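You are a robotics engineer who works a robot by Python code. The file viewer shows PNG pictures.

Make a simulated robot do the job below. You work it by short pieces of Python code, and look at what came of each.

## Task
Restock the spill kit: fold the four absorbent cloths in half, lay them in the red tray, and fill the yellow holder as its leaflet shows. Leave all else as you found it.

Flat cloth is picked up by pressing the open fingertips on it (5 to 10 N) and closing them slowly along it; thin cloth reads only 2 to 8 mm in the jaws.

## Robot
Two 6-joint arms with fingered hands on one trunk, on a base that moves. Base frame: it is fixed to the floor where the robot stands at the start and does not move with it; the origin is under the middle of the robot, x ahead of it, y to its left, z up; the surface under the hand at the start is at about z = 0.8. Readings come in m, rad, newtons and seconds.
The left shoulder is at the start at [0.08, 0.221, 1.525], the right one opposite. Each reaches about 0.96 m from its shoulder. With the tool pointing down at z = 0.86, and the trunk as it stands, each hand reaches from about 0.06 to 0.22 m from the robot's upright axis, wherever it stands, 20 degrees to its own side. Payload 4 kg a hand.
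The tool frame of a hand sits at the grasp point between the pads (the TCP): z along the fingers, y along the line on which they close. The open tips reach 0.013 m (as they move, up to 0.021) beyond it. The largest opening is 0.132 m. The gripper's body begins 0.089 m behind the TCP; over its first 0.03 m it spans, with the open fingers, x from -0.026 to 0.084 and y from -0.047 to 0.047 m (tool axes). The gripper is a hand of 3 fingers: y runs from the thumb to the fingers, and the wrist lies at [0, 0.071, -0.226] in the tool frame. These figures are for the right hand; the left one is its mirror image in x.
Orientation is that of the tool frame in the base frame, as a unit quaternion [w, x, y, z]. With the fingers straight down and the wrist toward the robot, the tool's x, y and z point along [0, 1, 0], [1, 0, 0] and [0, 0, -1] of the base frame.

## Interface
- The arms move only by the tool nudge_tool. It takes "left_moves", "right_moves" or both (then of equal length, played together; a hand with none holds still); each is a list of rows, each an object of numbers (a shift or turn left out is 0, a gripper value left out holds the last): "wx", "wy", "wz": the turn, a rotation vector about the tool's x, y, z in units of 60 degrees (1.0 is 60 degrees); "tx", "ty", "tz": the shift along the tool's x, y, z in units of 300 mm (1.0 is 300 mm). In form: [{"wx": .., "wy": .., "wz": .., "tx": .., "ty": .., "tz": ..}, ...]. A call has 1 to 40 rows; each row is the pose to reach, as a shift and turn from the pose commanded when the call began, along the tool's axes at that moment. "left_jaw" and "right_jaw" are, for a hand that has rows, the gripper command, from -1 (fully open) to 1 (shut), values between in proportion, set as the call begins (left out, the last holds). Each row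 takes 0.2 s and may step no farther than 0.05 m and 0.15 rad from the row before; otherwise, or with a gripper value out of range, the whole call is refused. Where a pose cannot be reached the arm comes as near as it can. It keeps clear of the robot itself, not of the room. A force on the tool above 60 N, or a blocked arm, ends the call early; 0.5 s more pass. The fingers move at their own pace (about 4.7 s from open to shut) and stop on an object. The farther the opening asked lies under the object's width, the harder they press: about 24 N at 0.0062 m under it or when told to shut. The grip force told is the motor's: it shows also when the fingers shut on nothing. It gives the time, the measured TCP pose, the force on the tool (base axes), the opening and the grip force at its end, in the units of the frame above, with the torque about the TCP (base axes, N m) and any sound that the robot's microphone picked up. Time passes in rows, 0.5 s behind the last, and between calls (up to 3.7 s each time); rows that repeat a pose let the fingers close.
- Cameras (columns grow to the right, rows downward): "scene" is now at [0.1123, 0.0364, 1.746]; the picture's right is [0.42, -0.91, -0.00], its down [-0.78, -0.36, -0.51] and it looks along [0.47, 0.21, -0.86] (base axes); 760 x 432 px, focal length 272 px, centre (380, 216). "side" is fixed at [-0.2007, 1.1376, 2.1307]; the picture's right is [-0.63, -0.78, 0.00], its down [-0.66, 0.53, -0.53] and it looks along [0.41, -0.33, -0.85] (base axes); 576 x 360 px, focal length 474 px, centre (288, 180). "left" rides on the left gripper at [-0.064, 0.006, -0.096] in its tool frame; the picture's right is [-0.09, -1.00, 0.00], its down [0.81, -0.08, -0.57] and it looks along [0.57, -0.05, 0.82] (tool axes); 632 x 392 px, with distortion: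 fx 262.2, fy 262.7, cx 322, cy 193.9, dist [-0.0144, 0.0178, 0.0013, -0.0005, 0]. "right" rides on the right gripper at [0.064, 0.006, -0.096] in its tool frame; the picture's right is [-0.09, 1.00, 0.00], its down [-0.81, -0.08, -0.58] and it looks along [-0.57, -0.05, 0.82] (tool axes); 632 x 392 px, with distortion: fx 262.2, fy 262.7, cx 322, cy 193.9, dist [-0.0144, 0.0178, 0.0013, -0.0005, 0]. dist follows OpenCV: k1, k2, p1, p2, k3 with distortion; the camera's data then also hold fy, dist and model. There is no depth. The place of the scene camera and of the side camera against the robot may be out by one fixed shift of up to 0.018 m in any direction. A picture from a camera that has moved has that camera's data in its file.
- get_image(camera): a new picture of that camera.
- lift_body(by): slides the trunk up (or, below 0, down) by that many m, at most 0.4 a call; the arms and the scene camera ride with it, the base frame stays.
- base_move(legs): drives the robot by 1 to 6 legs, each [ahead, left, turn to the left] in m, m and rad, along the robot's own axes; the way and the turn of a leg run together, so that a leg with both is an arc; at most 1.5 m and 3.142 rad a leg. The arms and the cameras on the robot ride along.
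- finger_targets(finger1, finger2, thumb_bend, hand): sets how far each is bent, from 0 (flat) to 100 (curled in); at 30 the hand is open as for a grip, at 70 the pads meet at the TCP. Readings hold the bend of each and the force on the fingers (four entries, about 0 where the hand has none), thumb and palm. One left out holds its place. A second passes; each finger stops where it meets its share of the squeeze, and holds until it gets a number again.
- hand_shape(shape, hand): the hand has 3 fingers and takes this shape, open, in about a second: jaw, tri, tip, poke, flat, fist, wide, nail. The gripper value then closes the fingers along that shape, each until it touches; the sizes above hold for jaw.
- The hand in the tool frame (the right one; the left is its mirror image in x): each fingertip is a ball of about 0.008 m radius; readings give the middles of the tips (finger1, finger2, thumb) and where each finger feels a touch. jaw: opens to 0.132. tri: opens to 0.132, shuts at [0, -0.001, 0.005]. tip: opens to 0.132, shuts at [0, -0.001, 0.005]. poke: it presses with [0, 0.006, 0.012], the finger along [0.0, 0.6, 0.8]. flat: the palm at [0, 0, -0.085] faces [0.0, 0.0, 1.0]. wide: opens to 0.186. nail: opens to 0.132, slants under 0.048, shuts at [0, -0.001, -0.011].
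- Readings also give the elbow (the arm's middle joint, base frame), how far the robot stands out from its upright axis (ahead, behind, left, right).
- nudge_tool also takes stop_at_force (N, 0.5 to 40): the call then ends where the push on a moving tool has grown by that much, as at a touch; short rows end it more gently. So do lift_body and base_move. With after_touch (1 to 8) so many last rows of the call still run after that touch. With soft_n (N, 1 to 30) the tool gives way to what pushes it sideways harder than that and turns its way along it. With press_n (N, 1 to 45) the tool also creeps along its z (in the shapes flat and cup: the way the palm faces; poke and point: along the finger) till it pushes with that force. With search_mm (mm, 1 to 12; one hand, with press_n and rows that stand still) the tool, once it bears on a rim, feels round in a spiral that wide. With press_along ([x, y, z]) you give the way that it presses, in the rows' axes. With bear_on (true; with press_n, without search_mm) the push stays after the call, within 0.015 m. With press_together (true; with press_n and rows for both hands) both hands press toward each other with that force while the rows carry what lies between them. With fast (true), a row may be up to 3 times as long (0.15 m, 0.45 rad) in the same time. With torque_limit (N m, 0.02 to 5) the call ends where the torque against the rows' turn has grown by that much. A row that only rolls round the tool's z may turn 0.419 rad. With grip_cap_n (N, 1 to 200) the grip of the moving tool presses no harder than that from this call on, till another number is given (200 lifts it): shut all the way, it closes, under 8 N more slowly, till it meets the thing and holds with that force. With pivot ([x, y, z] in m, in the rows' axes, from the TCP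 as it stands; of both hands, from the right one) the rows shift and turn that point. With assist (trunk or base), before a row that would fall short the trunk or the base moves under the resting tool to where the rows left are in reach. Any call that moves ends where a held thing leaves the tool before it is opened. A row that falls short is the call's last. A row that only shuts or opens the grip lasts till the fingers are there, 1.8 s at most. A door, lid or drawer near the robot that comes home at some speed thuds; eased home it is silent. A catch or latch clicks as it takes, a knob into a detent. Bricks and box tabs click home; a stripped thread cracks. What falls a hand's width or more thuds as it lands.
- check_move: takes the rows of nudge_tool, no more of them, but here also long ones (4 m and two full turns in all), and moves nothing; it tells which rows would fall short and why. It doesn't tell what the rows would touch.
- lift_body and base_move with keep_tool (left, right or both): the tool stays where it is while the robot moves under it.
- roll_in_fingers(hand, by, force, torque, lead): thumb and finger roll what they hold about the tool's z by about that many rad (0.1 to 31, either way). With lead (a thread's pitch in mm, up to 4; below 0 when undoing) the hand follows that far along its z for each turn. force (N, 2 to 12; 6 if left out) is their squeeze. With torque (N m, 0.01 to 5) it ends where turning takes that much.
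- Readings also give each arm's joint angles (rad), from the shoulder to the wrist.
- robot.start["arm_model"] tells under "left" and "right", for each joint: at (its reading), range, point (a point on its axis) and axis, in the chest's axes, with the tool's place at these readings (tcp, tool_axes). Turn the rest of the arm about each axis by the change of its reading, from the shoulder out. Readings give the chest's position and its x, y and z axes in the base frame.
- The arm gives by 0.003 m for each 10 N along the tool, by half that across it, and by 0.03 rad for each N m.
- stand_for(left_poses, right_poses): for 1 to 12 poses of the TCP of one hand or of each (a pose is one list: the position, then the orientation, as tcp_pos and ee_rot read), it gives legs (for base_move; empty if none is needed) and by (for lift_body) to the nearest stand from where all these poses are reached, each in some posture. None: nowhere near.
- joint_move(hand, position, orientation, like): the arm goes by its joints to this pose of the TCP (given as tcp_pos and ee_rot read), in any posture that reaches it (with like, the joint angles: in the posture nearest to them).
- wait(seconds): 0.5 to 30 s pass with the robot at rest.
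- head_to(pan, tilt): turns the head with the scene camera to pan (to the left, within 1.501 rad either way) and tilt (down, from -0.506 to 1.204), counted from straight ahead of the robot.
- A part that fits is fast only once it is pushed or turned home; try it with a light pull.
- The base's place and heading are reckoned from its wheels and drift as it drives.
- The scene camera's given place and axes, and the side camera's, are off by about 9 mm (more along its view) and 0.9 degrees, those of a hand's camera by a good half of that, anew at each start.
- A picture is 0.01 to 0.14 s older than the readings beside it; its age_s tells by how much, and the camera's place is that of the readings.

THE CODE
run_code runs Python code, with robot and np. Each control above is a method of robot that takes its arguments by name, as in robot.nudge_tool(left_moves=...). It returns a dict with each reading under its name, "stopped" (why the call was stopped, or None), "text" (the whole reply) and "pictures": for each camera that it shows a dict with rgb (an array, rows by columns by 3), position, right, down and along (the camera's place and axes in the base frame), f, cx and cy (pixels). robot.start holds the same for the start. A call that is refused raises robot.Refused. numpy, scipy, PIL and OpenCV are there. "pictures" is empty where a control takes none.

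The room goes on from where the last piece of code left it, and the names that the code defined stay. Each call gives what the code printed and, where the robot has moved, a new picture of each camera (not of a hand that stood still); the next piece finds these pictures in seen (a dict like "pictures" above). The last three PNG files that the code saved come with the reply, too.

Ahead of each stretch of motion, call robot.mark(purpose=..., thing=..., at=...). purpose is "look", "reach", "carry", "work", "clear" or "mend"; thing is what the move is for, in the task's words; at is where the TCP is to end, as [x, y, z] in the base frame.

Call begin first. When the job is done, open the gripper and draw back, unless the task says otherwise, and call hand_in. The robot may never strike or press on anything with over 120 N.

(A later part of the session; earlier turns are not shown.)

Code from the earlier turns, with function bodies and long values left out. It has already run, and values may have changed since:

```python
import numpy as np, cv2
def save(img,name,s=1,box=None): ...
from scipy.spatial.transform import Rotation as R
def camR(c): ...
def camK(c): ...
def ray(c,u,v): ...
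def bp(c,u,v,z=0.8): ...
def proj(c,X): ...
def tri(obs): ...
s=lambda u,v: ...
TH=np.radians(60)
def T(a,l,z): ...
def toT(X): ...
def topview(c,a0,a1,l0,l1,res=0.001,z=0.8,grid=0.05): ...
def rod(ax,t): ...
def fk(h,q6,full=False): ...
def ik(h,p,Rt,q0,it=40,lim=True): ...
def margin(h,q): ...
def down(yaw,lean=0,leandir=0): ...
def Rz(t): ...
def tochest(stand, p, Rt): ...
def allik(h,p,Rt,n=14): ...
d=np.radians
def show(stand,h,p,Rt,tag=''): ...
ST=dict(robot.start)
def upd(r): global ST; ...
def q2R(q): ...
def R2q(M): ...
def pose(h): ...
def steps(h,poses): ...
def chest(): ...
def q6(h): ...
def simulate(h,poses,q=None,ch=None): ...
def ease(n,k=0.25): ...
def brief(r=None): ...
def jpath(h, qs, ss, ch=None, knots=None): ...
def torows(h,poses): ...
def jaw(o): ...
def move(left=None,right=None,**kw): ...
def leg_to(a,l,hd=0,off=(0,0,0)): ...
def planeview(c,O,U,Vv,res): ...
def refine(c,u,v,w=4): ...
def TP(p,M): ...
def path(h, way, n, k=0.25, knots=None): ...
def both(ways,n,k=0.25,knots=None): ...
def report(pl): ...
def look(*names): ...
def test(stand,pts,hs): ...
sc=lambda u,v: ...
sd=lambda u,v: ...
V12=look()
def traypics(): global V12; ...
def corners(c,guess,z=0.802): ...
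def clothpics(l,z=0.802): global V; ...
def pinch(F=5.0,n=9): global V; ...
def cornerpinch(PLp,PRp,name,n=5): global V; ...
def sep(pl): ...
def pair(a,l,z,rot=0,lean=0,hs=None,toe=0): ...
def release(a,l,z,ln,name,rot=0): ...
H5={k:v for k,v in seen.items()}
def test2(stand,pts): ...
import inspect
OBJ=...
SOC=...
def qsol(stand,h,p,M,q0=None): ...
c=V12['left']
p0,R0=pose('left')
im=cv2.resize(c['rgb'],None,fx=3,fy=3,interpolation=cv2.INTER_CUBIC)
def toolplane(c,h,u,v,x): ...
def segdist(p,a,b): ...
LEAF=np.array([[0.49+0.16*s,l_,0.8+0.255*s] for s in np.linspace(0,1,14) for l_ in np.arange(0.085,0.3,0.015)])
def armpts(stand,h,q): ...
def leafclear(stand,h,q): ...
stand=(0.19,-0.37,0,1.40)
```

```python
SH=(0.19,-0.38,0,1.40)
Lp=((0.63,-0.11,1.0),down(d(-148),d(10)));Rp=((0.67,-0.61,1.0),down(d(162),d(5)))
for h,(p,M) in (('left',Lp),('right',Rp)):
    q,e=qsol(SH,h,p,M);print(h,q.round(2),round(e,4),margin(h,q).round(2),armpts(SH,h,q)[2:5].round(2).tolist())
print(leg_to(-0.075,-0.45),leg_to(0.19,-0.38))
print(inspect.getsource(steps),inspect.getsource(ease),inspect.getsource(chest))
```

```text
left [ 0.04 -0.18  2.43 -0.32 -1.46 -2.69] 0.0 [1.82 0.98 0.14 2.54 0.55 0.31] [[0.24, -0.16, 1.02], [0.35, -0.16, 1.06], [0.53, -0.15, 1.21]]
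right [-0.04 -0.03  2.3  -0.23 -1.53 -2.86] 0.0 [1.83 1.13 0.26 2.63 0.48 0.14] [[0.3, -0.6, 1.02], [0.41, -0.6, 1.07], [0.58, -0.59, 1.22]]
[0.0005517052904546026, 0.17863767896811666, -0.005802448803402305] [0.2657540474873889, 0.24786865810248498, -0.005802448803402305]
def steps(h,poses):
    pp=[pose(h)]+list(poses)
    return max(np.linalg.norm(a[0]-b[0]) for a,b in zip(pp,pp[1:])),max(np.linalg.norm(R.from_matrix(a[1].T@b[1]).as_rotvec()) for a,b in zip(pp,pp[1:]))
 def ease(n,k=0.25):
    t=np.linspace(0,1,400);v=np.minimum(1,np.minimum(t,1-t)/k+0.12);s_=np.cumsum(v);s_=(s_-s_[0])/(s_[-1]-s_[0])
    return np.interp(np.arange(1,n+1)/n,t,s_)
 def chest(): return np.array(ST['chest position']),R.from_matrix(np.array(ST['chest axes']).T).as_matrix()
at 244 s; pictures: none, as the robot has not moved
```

```python
robot.mark(purpose='reach',thing='green SODA bottle',at=T(0.63,-0.11,1.0).tolist())
upd(robot.lift_body(by=0.10));brief()
def relpose(p,M,stand):
    # the pose that rides to (p,M) once the base is at the stand
    x,y,th=ST['robot x, y, heading'];Mb=Rz(th)
    return np.array([x,y,0])+Mb@(np.array(p)-[stand[0],stand[1],0]),Mb@M
pl={'left':path('left',[relpose(*Lp,SH)],16,k=0.3),'right':path('right',[relpose(*Rp,SH)],16,k=0.3)}
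report(pl)
for h in pl: print(h,toT(pl[h][-1][0]))
ok=all(max(x[1] for x in simulate(h,pl[h]))<0.002 for h in pl)
if ok:
    move(**pl,left_jaw=jaw(0.085),right_jaw=-1,grip_cap_n=15);brief()
```

```text
t 245.4 stopped None base [0.5068, -0.3793, 1.053] chest z 1.4003
  left T [ 0.66   -0.5053  1.049 ] F [1.2, 0.3, 3.5] open 0.0412 grip 0.1 q [-0.192  0.62   1.504 -0.201 -1.304 -2.897]
  right T [ 0.6603 -0.7004  1.0495] F [0.3, -0.6, 0.4] open 0.0412 grip 0.1 q [-0.269  0.644  1.463 -0.267 -1.306 -2.81 ]
left steps [0.027 0.039] err 0.0001 margin [1.68 0.98 0.14 2.55 0.52 0.11] elbow z 1.024 q5 -1.3
right steps [0.025 0.018] err 0.0 margin [1.6  1.13 0.26 2.59 0.47 0.15] elbow z 1.025 q5 -1.3
left [ 0.3633 -0.356   1.    ]
right [ 0.4062 -0.8558  1.    ]
t 249.1 stopped None base [0.5068, -0.3793, 1.053] chest z 1.4003
  left T [ 0.3624 -0.3563  1.0009] F [0.8, 2.6, 2.7] open 0.0848 grip 0.0 q [ 0.045 -0.176  2.436 -0.319 -1.459 -2.693]
  right T [ 0.405  -0.8554  1.0011] F [0.0, -1.2, -1.1] open 0.1312 grip 0.0 q [-0.047 -0.03   2.316 -0.236 -1.531 -2.852]
at 249 s; pictures: scene, right, left, side
```

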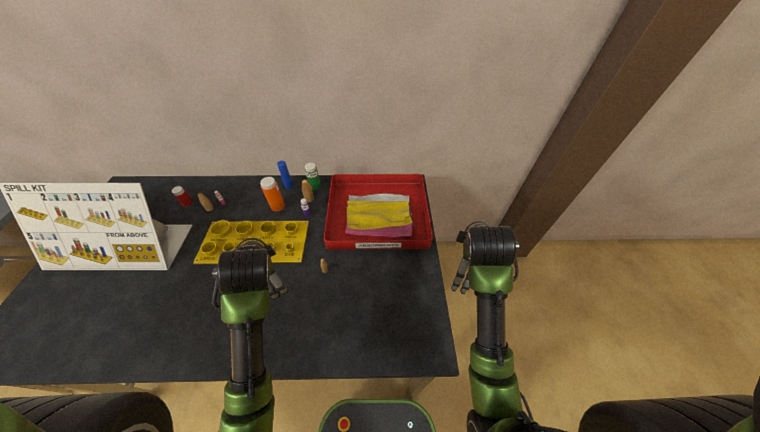

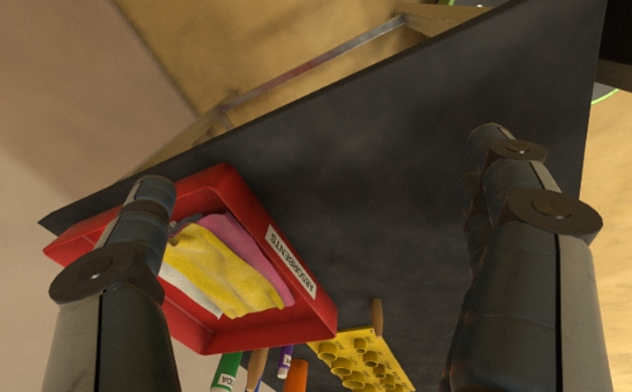

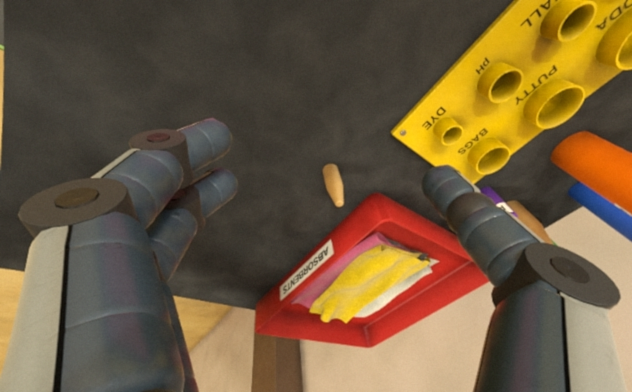

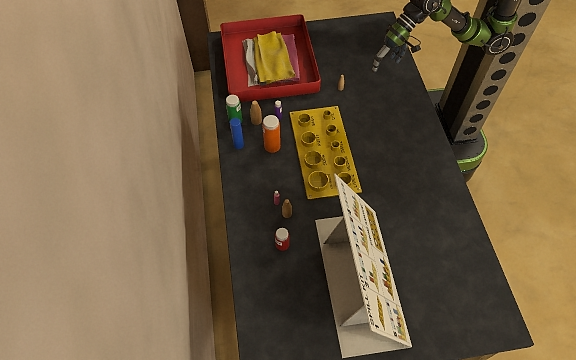

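```python
G0=look()
save(G0['right']['rgb'],'a.png',3,(100,0,632,200))
save(G0['scene']['rgb'],'b.png',3,(0,340,520,432))
c=G0['scene']
for z in (0.1,0.2,0.3): print(z,proj(c,[T(0.2,-0.6,z),T(0.2,-0.2,z)]))
c=G0['right']
for z in (0.1,0.15,0.2,0.3): print(z,toT(bp(c,400,20,z)),toT(bp(c,222,107,z)))
```

```text
0.1 [[374.1547 391.0537]
 [290.3168 390.1245]]
0.2 [[373.7789 388.4894]
 [284.5444 387.5052]]
0.3 [[373.3513 385.5716]
 [277.9777 384.5255]]
0.1 [ 0.246  -0.7964  0.1   ] [ 0.9501 -0.7804  0.1   ]
0.15 [ 0.2523 -0.8024  0.15  ] [ 0.921  -0.7871  0.15  ]
0.2 [ 0.2586 -0.8083  0.2   ] [ 0.8919 -0.7938  0.2   ]
0.3 [ 0.2712 -0.8201  0.3   ] [ 0.8338 -0.8072  0.3   ]
at 249 s; pictures: a.png, b.png
```

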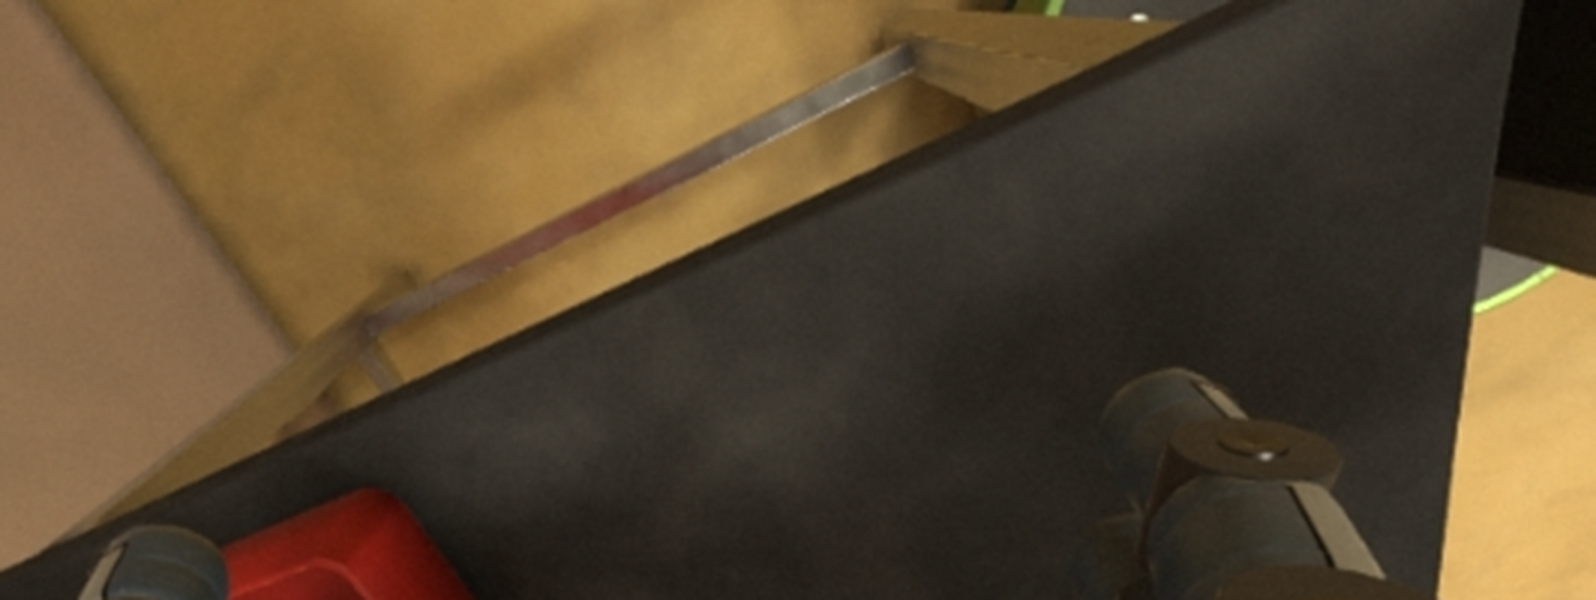

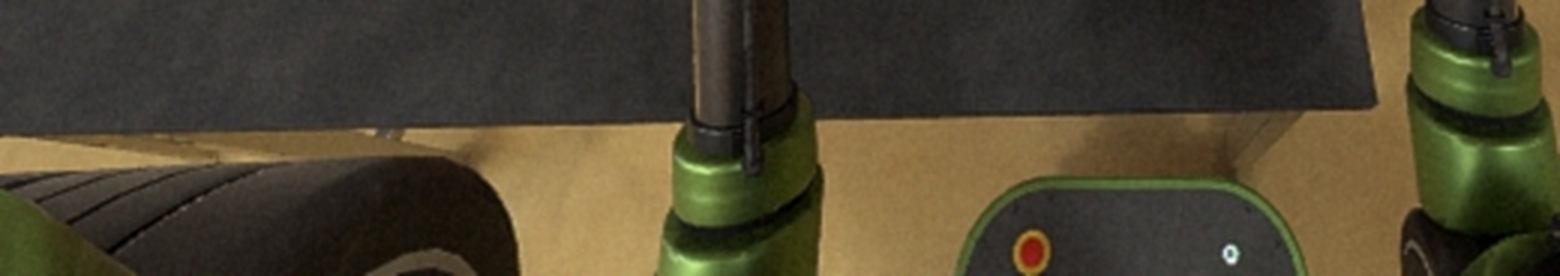

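```python
l1=leg_to(-0.07,-0.45);l2=leg_to(0.19,-0.38)
legs=[[l1[0],l1[1],0.0],[l2[0]-l1[0],l2[1]-l1[1],0.0]]
upd(robot.base_move(legs=legs));brief()
x,y,th=ST['robot x, y, heading'];print(toT([x,y,0]),th-TH)
G1=look()
save(G1['left']['rgb'],'a.png',2.5)
save(G1['right']['rgb'],'b.png',2.5)
save(G1['scene']['rgb'],'c.png',2)
```

```text
t 253.0 stopped None base [0.423, -0.0221, 1.06] chest z 1.4003
  left T [ 0.6278 -0.1028  1.0011] F [1.5, 1.5, 2.6] open 0.0848 grip 0.0 q [ 0.044 -0.176  2.436 -0.321 -1.459 -2.693]
  right T [ 0.6727 -0.602   1.0014] F [0.1, -1.1, -0.3] open 0.1312 grip 0.0 q [-0.047 -0.03   2.316 -0.236 -1.531 -2.854]
[ 0.1924 -0.3774  0.    ] 0.012802448803402422
at 253 s; pictures: scene, right, left, side, a.png, b.png, c.png
```

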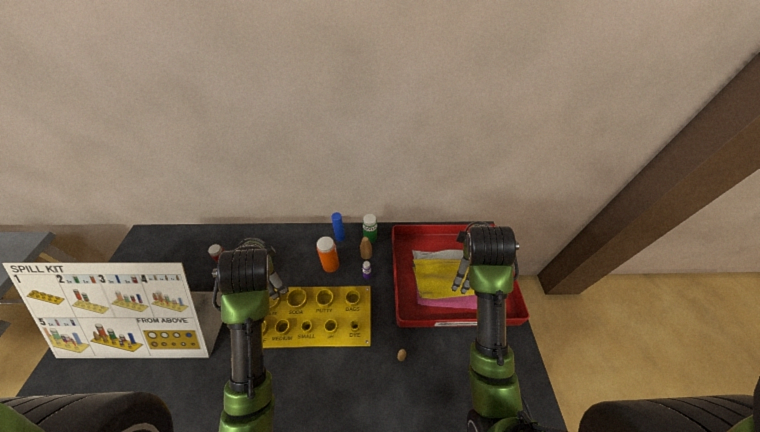

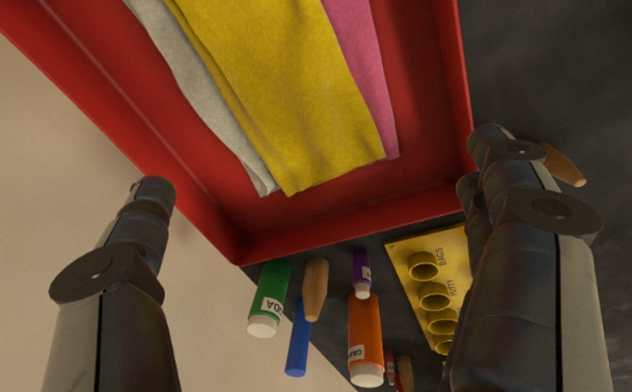

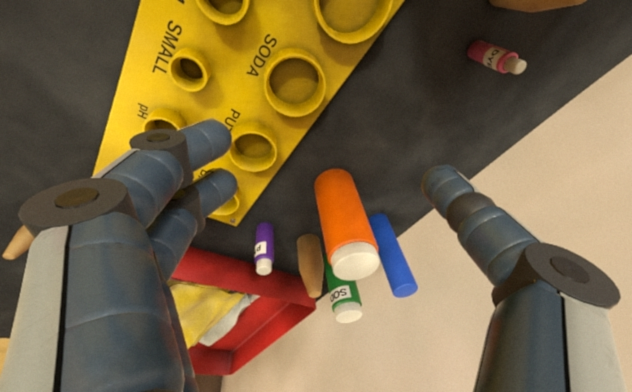

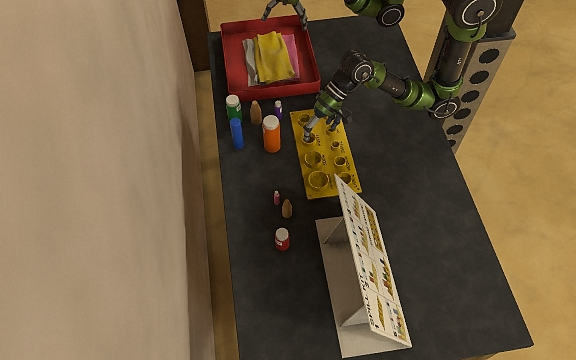

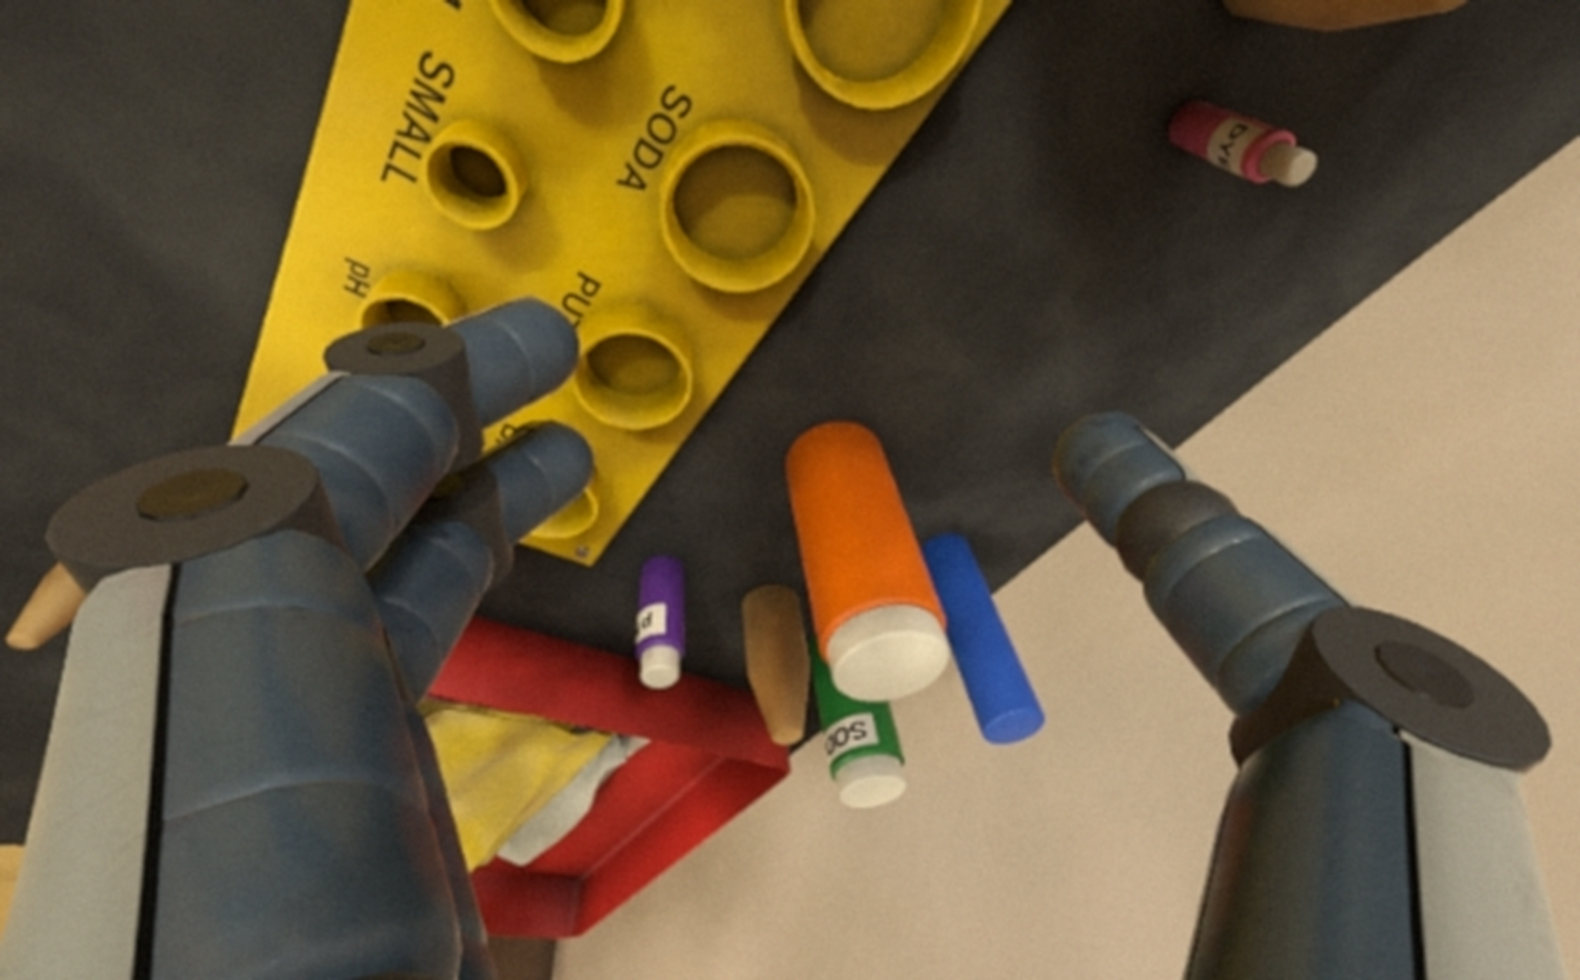

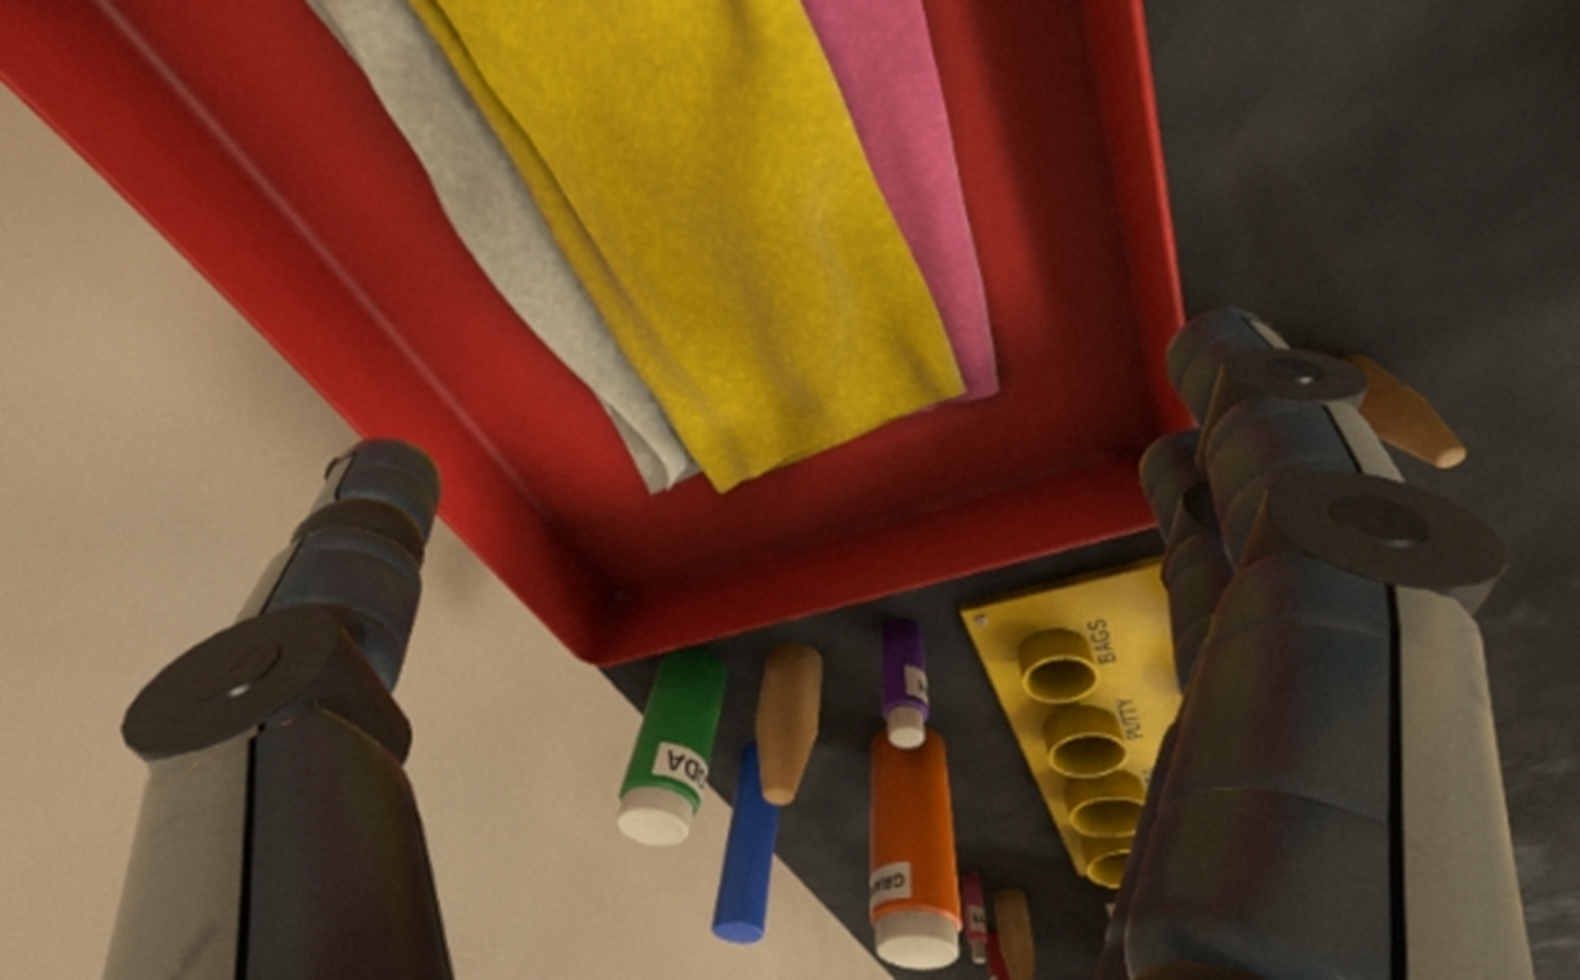

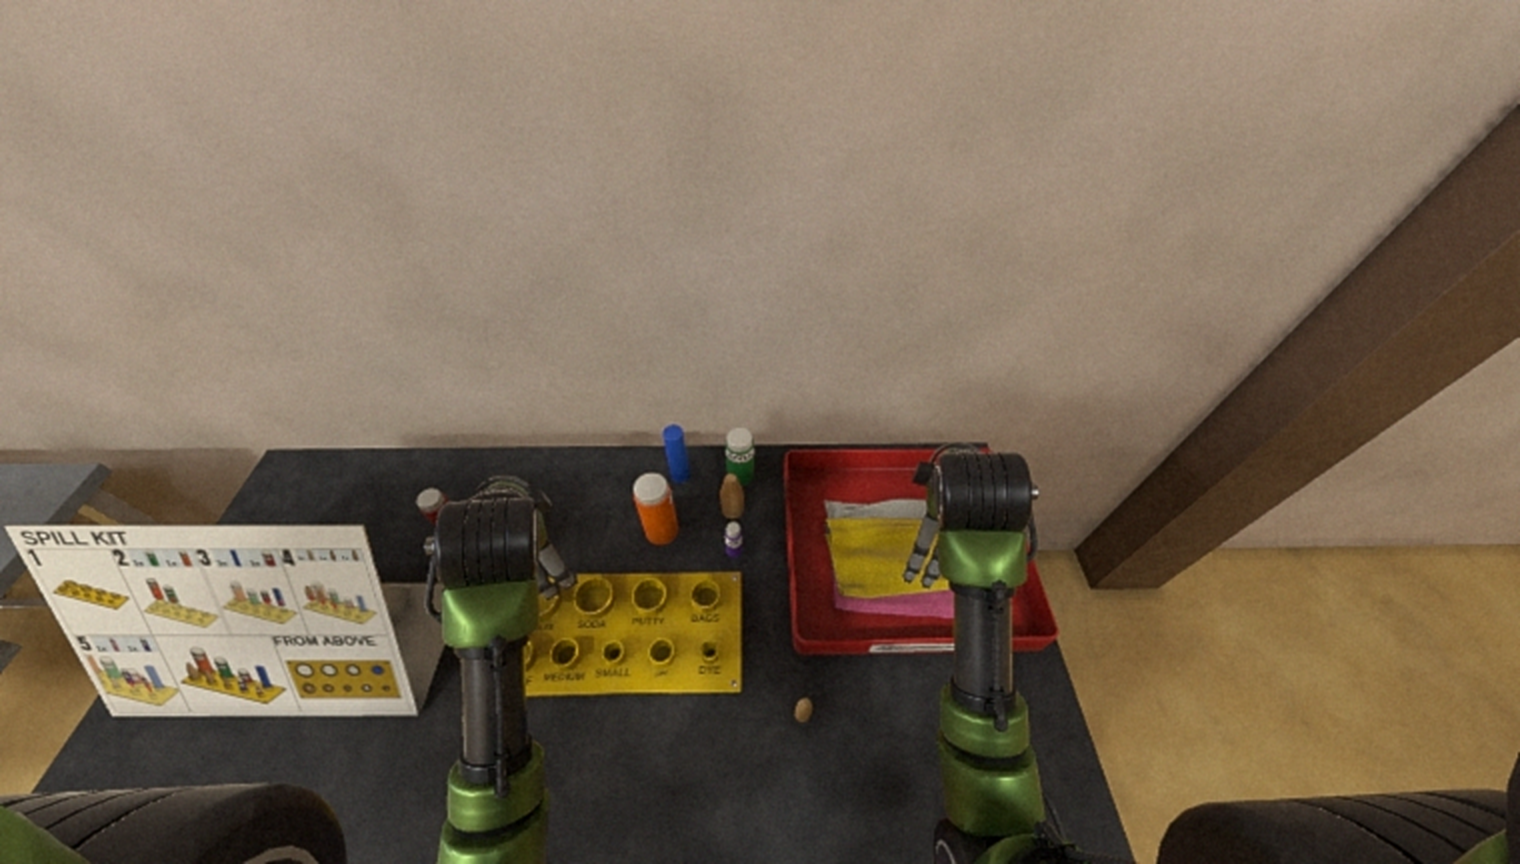

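```python
from scipy.optimize import least_squares
from scipy.ndimage import map_coordinates, gaussian_filter, gaussian_filter1d
def tag(S):
    for h in ('left','right'):
        if h in S:
            S[h]['hand']=h;S[h]['tcp']=pose(h);S[h]['tips']=np.array(ST[h+'_fingertips'])
    for k in S: S[k]['name']=k
    return S
def snap(*n):
    S=look(*n)
    # average a few frames against grain
    for k in S:
        if k in('left','right'):
            S[k]['rgb']=np.mean([S[k]['rgb']]+[robot.get_image(camera=k)['pictures'][k]['rgb'] for _ in range(1)],0).astype('u1')
    return tag(S)
tag(G1)
CAL={'left':np.zeros(6),'right':np.zeros(6),'scene':np.zeros(6),'side':np.zeros(6)}
def cc(c,x=None):
    x=CAL[c['name']] if x is None else x
    M=R.from_matrix(camR(c)).as_matrix();M2=M@R.from_rotvec(x[3:]).as_matrix();o=dict(c)
    o['position']=np.array(c['position'])+M@x[:3];o['right'],o['down'],o['along']=M2.T
    return o
def rays(c,uv):
    uv=np.array(uv,float).reshape(-1,1,2)
    p=cv2.undistortPoints(uv,camK(c),np.array(c.get('dist',np.zeros(5))))[:,0]
    D=np.c_[p,np.ones(len(p))]@camR(c).T;return D/np.linalg.norm(D,axis=1)[:,None]
def edges(c,pts,nrm,rg=3,mode='edge',minstr=4):
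    img=gaussian_filter(c['rgb'].astype(float),(0.5,0.5,0));s_=np.arange(-rg-1,rg+1.01,0.25);out=[];st=[]
    for p,n in zip(pts,nrm):
        xy=p+s_[:,None]*n;t=np.array([-n[1],n[0]])
        if xy[:,0].min()<1 or xy[:,1].min()<1 or xy[:,0].max()>img.shape[1]-2 or xy[:,1].max()>img.shape[0]-2: out.append([np.nan]*2);st.append(0);continue
        pr=np.mean([np.stack([map_coordinates(img[...,k],[(xy+j*t)[:,1],(xy+j*t)[:,0]],order=1) for k in range(3)],1) for j in(-1,0,1)],0)
        if mode=='edge': g=np.linalg.norm(gaussian_filter1d(pr,2.5,axis=0,order=1),axis=1)*4
        else: g=-gaussian_filter1d(pr[:,:2].mean(1),4,order=2)*16
        g[:4]=-1e9;g[-4:]=-1e9;i=int(np.argmax(g))
        if i<=4 or i>=len(g)-5 or g[i]<minstr: out.append([np.nan]*2);st.append(0);continue
        o=0.5*(g[i-1]-g[i+1])/(g[i-1]-2*g[i]+g[i+1]);out.append(p+(s_[i]+0.25*o)*n);st.append(g[i])
    return np.array(out),np.array(st)
def arcpts(c,u,v,r,a0,a1,n=24,rg=3):
    th=np.radians(np.linspace(a0,a1,n));N=np.c_[np.cos(th),np.sin(th)];e,st=edges(c,np.array([u,v])+r*N,N,rg);return e[st>0]
def showpts(c,sets,box,s=6):
    im=cv2.resize(c['rgb'][box[1]:box[3],box[0]:box[2]],None,fx=s,fy=s,interpolation=cv2.INTER_CUBIC)
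    for i,e in enumerate(sets):
        col=[(255,255,255),(0,255,255),(255,0,255),(255,0,0)][i%4]
        for u,v in np.array(e).reshape(-1,2):
            if np.isfinite(u): cv2.circle(im,(int((u-box[0]+.5)*s),int((v-box[1]+.5)*s)),1,col,-1)
    return im
# left hand: V12 (opening 0.041) and G1 (0.085)
V12['left'].update(name='left',hand='left',tcp=(np.array([0.7668,0.318,0.9495]),q2R([-0.068,0.973,-0.217,0.021])),tips=np.array([[-0.012,0.029,0.0046],[0.0116,0.0291,0.0064],[-0.0004,-0.0293,0.0045]]))
V12['right'].update(name='right',hand='right',tcp=(np.array([0.9365,0.2217,0.9501]),q2R([-0.07,0.951,-0.3,0.013])),tips=np.array([[0.0122,0.0294,0.0055],[-0.0117,0.0293,0.0055],[0.0005,-0.0302,0.0039]]))
TIPS=[]
c=V12['left'];TIPS+=[(c,0,arcpts(c,264,143,18,-80,75)),(c,1,arcpts(c,266,189,16,-70,75)),(c,2,arcpts(c,393,179,17,120,255))]
c=G1['left'];TIPS+=[(c,0,arcpts(c,213,137,18,-70,70)),(c,1,arcpts(c,220,184,16,-70,70)),(c,2,arcpts(c,439,183,17,130,260))]
c=V12['right'];TIPS+=[(c,0,arcpts(c,379,151,18,100,255)),(c,1,arcpts(c,376,195,16,100,250)),(c,2,arcpts(c,251,184,17,-75,60))]
c=G1['right'];TIPS+=[(c,0,arcpts(c,487,143,19,160,265)),(c,1,arcpts(c,473,190,16,160,260)),(c,2,arcpts(c,156,195,19,-85,20))]
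ims=[showpts(TIPS[i][0],[t[2] for t in TIPS[i:i+3]],(120,110,520,220),4) for i in (0,3,6,9)]
save(np.vstack(ims),'a.png',1)
print(G1['left']['tips'],G1['right']['tips'])
```

```text
[[-0.0119  0.0501  0.005 ]
 [ 0.0116  0.0499  0.0059]
 [ 0.0003 -0.0513  0.0042]] [[ 0.0118  0.0742  0.005 ]
 [-0.0122  0.0742  0.0049]
 [-0.0001 -0.0753  0.0039]]
at 253 s; pictures: a.png
```

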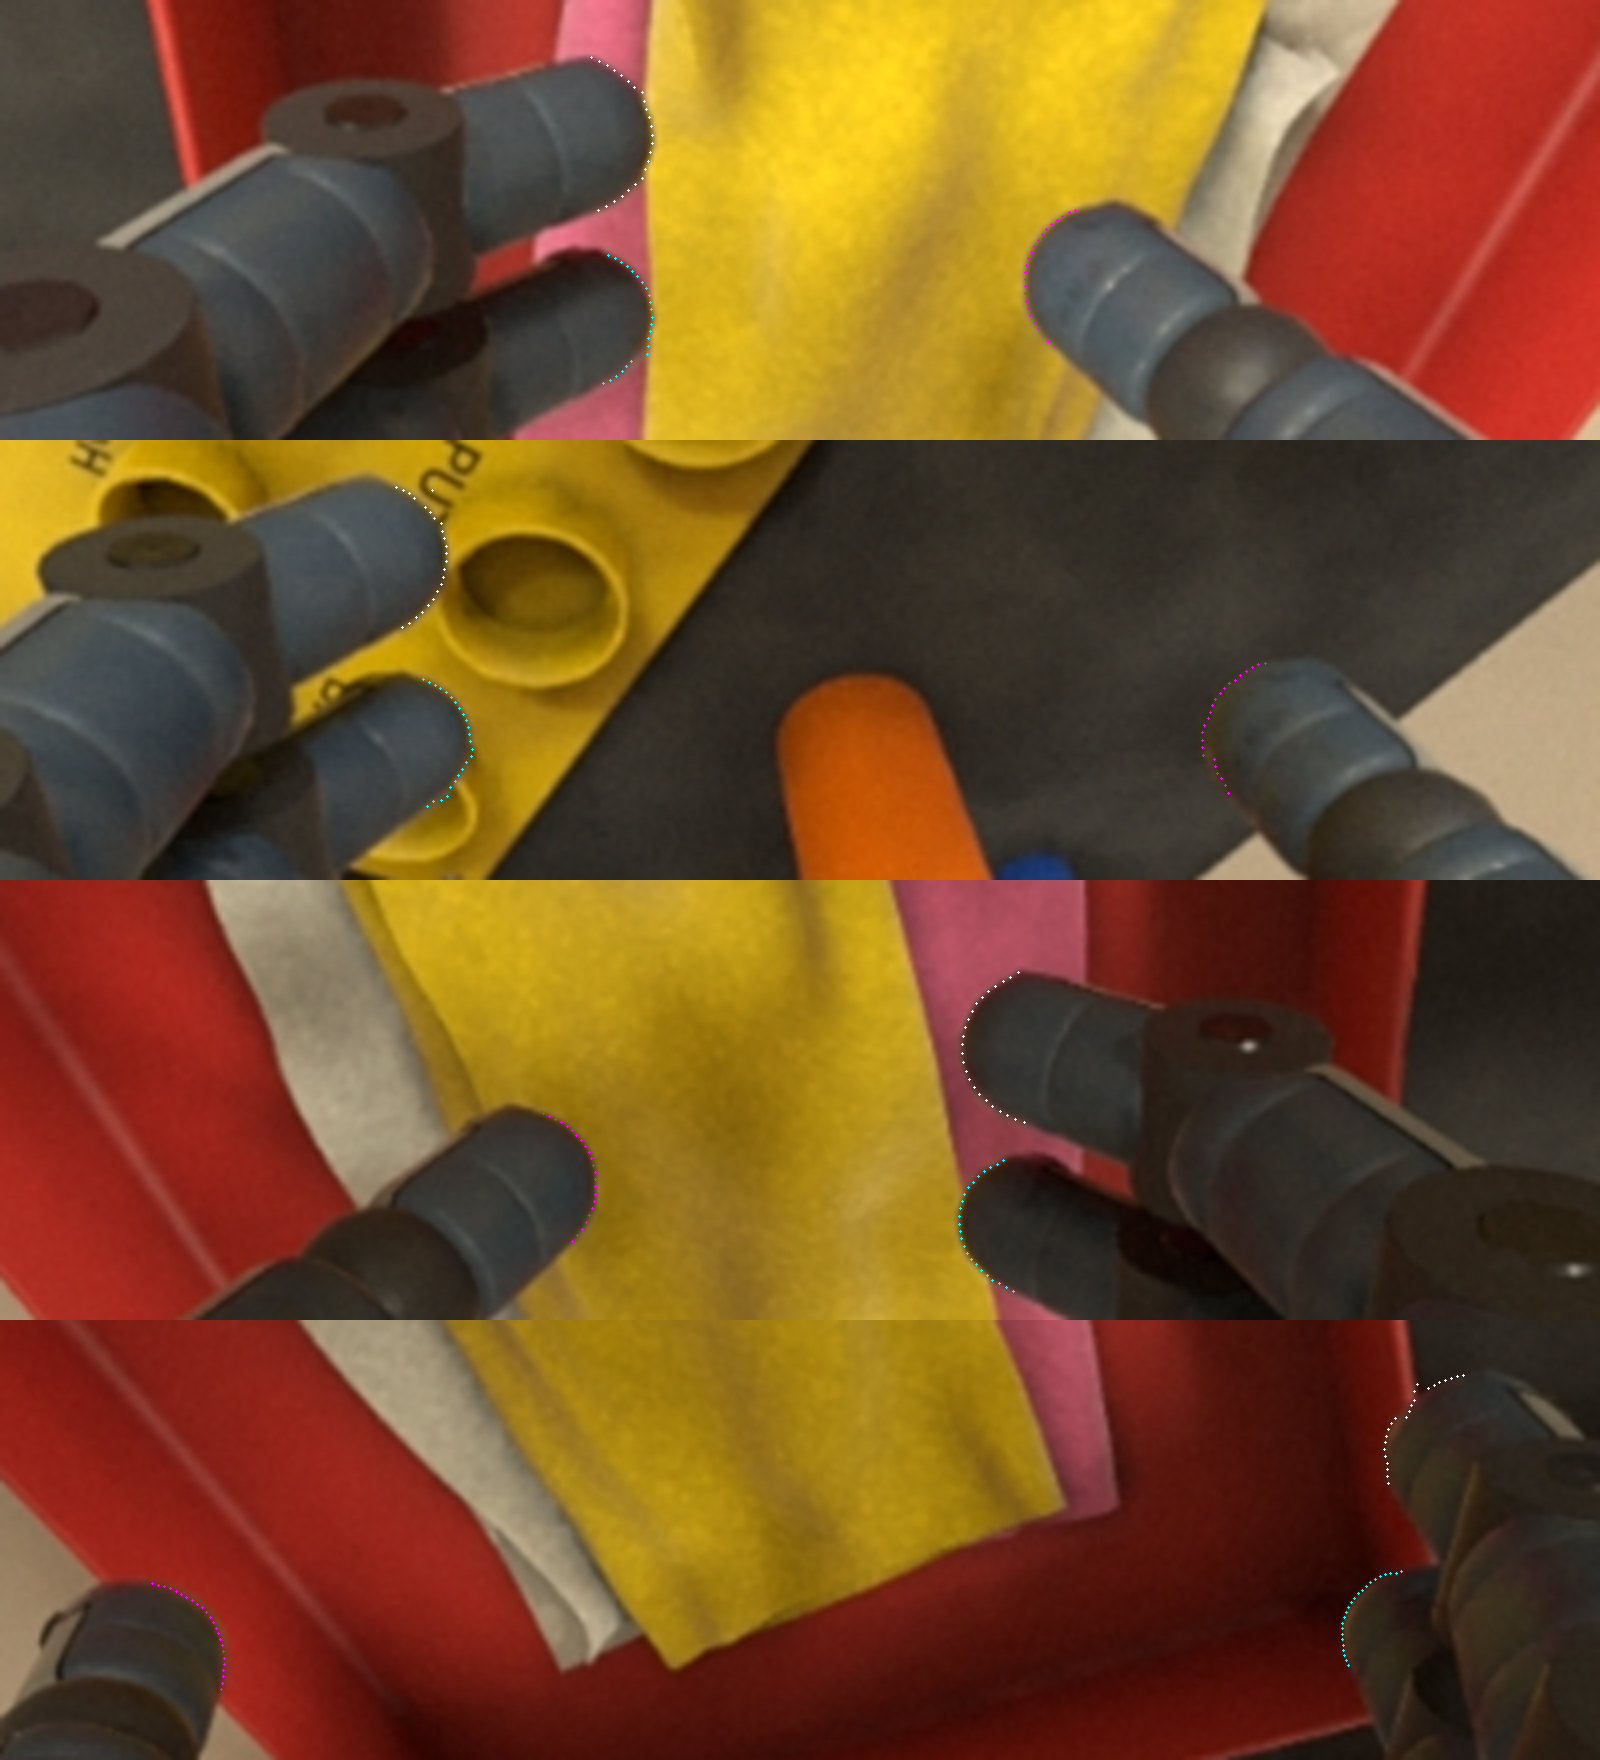

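```python
def camintool(c):
    p0,R0=c['tcp'];return R0.T@(np.array(c['position'])-p0),R0.T@camR(c)
for c in (V12['left'],G1['left'],V12['right'],G1['right']): print(camintool(c)[0].round(4),camintool(c)[1][:,2].round(4))
CT={}
for h in ('left','right'):
    L_=[camintool(c) for c in (V12[h],G1[h])]
    CT[h]=(np.mean([x[0] for x in L_],0),R.from_matrix([x[1] for x in L_]).mean().as_matrix())
def toolcam(c,x=None):
    o=dict(c);o['position']=CT[c['name']][0];o['right'],o['down'],o['along']=CT[c['name']][1].T;return cc(o,x)
def tipnom(c,i):
    t=c['tips'].copy();s_=np.sign(t[0,0]);y=t[:2,1].mean();z=t[:2,2].mean()
    return np.array([[s_*0.012,y,z],[-s_*0.012,y,z],[0,t[2,1],0.004]])[i]
PT={}
def addpts(c,s,dct,off=(0,0)):
    for k,(u,v) in dct.items(): PT.setdefault(k,[]).append((c,(u+.5)/s-.5+off[0],(v+.5)/s-.5+off[1]))
addpts(G1['left'],2.5,dict(green=(871,790),orange=(891,665),blue=(1013,726),pH=(660,676),large=(787,737),small=(20,640),dye=(1298,166),screwFR=(582,551),s_green=(738,212),s_red=(633,381),s_small=(471,182)))
addpts(G1['right'],2.5,dict(green=(655,826),orange=(917,950),blue=(738,931),pH=(906,737),large=(778,797),small=(1450,457),screwFR=(981,620),s_blue=(1059,678),s_red=(1087,755),s_green=(1107,817)))
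save(G1['scene']['rgb'],'a.png',8,(200,200,420,370))
```

```text
[-0.0635  0.0062 -0.0953] [ 0.5721 -0.0541  0.8184]
[-0.0637  0.0061 -0.0952] [ 0.5723 -0.0539  0.8182]
[ 0.0633  0.0056 -0.0964] [-0.5727 -0.0522  0.8182]
[ 0.0635  0.0054 -0.0962] [-0.5734 -0.0508  0.8177]
at 253 s; pictures: a.png
```

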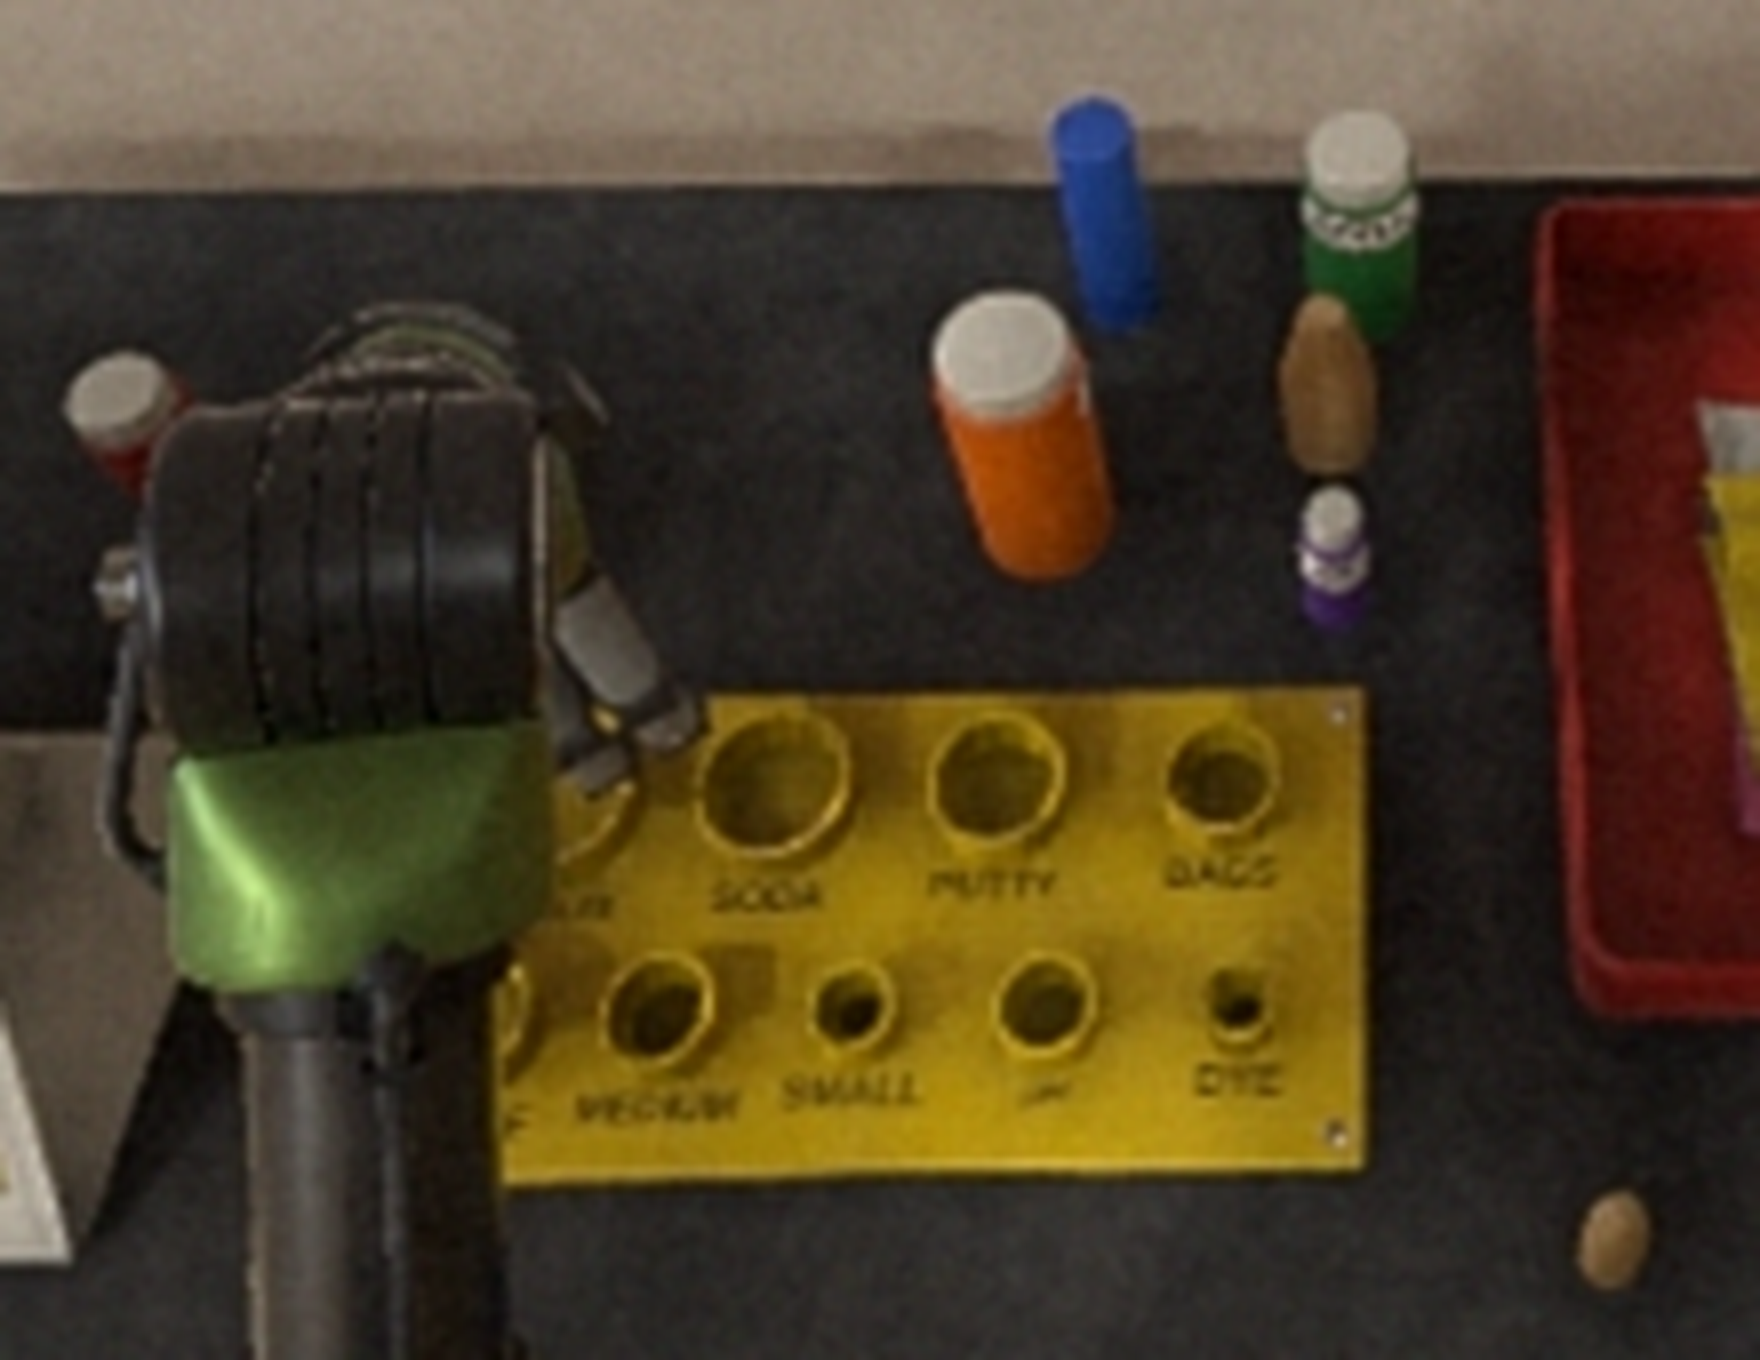

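```python
addpts(G1['scene'],8,dict(green=(1359,150),orange=(1002,346),blue=(1093,128),pH=(1333,510),large=(1321,313),small=(1624,1212),screwFR=(1338,713),s_green=(774,782),s_red=(996,777),s_blue=(1223,775),s_small=(851,1004)),off=(200,200))
def tipres(xs,rt):
    out=[]
    for c,i,e in TIPS:
        k=toolcam(c,xs[c['name']]);D=rays(k,e);v=tipnom(c,i)-k['position'];L=np.linalg.norm(v)
        out.append((np.linalg.norm(np.cross(D,v),axis=1)-rt[0 if i<2 else 1])/L*262/0.7/np.sqrt(len(e)/3))
    return np.concatenate(out)
def ba0():
    keys=[k for k in PT if len(PT[k])>1];X0=np.array([tri(PT[k])[0] for k in keys]);names=['left','right','scene']
    def unpack(x): return {n:x[6*i:6*i+6] for i,n in enumerate(names)},x[18:20],x[20:].reshape(-1,3)
    def f(x):
        xs,rt,X=unpack(x);r=[tipres(xs,rt),(rt-0.0082)/0.0004]
        for n in names: r.append(xs[n]/(np.r_[[0.003]*3,[0.005]*3]*(2.5 if n=='scene' else 1)))
        for k,Xk in zip(keys,X):
            for c,u,v in PT[k]: r.append((proj(cc(c,xs[c['name']]),Xk)[0]-[u,v])/0.5)
        return np.concatenate(r)
    s_=least_squares(f,np.r_[np.zeros(18),0.008,0.008,X0.ravel()],x_scale=0.002,loss='soft_l1')
    xs,rt,X=unpack(s_.x);sd=np.sqrt(np.diag(np.linalg.inv(s_.jac.T@s_.jac)))
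    for i,n in enumerate(names): CAL[n]=xs[n];print(n,(xs[n]*1000).round(1),(sd[6*i:6*i+6]*1000).round(1))
    print('rt',rt,'cost',s_.cost,len(s_.fun))
    for k,Xk in zip(keys,X): print(k,toT(Xk).round(4),[(proj(cc(c),Xk)[0]-[u,v]).round(1).tolist() for c,u,v in PT[k]])
    return dict(zip(keys,X))
XW=ba0()
```

```text
left [-3.7  2.9  2.2 -7.9  5.9 -0.8] [0.4 0.6 0.6 4.5 3.  2.7]
right [ 3.2  0.5 -0.6  3.3  3.7 -1.9] [0.5 0.4 0.5 3.5 3.4 2.2]
scene [  3.   -1.9 -12.4   4.3   3.1  -3. ] [6.1 6.  3.  6.9 6.7 4.7]
rt [0.0082 0.0085] cost 26.511156195239305 368
green [ 0.8824 -0.3391  0.9153] [[-0.0, 0.0], [-0.0, -0.0], [-0.1, 0.0]]
orange [ 0.765  -0.207   0.9398] [[0.0, 0.1], [-0.0, -0.1], [-0.2, 0.2]]
blue [ 0.8797 -0.2278  0.9305] [[-0.0, 0.0], [-0.1, 0.0], [-0.1, 0.2]]
pH [ 0.7295 -0.3341  0.8802] [[0.1, 0.1], [0.1, -0.1], [0.0, 0.1]]
large [ 0.8093 -0.3278  0.9014] [[0.1, -0.0], [0.2, -0.0], [0.5, -0.2]]
small [ 0.4798 -0.4403  0.8684] [[0.1, 0.0], [0.0, 0.1], [0.1, 0.1]]
screwFR [ 0.6771 -0.3364  0.8095] [[-0.1, -0.1], [0.0, 0.0], [0.2, -0.3]]
s_green [ 0.6357 -0.1192  0.8304] [[0.1, 0.2], [0.4, -0.3], [-0.5, -0.0]]
s_red [ 0.639  -0.2063  0.8311] [[-0.3, -0.2], [-0.5, 0.2], [0.0, -0.1]]
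s_small [ 0.5536 -0.1657  0.8301] [[-0.0, -0.0], [0.0, -0.1]]
s_blue [ 0.6415 -0.2936  0.8297] [[0.0, -0.0], [-0.0, -0.0]]
at 253 s; pictures: none, as the robot has not moved
```

```python
def projf(c,X):
    Y=(np.atleast_2d(X)-c['position'])@np.linalg.inv(camR(c)).T;x=Y[:,0]/Y[:,2];y=Y[:,1]/Y[:,2]
    if 'dist' in c:
        k1,k2,p1,p2,k3=c['dist'];r2=x*x+y*y;f=1+k1*r2+k2*r2*r2
        x,y=x*f+2*p1*x*y+p2*(r2+2*x*x),y*f+p1*(r2+2*y*y)+2*p2*x*y
    return np.c_[x*c['f']+c['cx'],y*c.get('fy',c['f'])+c['cy']]
def profile(c,X,z0=0.78,z1=0.96,w=0.04,res=0.00025):
    c=cc(c);v=np.array(X)[:2]-c['position'][:2];v/=np.linalg.norm(v);u=np.array([v[1],-v[0],0])
    zz=np.arange(z1,z0,-res);ss=np.arange(-w,w,res);S_,Z_=np.meshgrid(ss,zz)
    P_=np.array([X[0],X[1],0])+S_.reshape(-1,1)*u+Z_.reshape(-1,1)*[0,0,1];uv=projf(c,P_).astype('f4')
    im=cv2.remap(c['rgb'],uv[:,0].reshape(S_.shape),uv[:,1].reshape(S_.shape),cv2.INTER_CUBIC);ov=im.copy()
    for z in np.arange(z0,z1,0.01):
        r=int(round((z1-z)/res));cv2.line(ov,(0,r),(im.shape[1],r),(0,255,255),1)
    for s_ in np.arange(-w,w,0.01):
        r=int(round((s_+w)/res));cv2.line(ov,(r,0),(r,im.shape[0]),(0,255,255) if abs(s_)>1e-6 else (255,255,255),1)
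    im=cv2.addWeighted(im,0.7,ov,0.3,0)
    for z in np.arange(z0,z1,0.02): cv2.putText(im,'%.2f'%z,(2,int((z1-z)/res)-2),0,0.4,(0,255,255),1)
    return im
save(np.hstack([profile(G1['right'],XW[k]) for k in ('green','orange','blue','large','pH')]),'a.png',1)
XW['dye']=bp(cc(G1['left']),1298/2.5-.3,166/2.5-.3,0.865)
save(np.hstack([profile(G1['left'],XW[k]) for k in ('orange','blue','large','pH')]+[profile(G1['right'],XW['small'])]),'b.png',1)
```

```text
at 253 s; pictures: a.png, b.png
```

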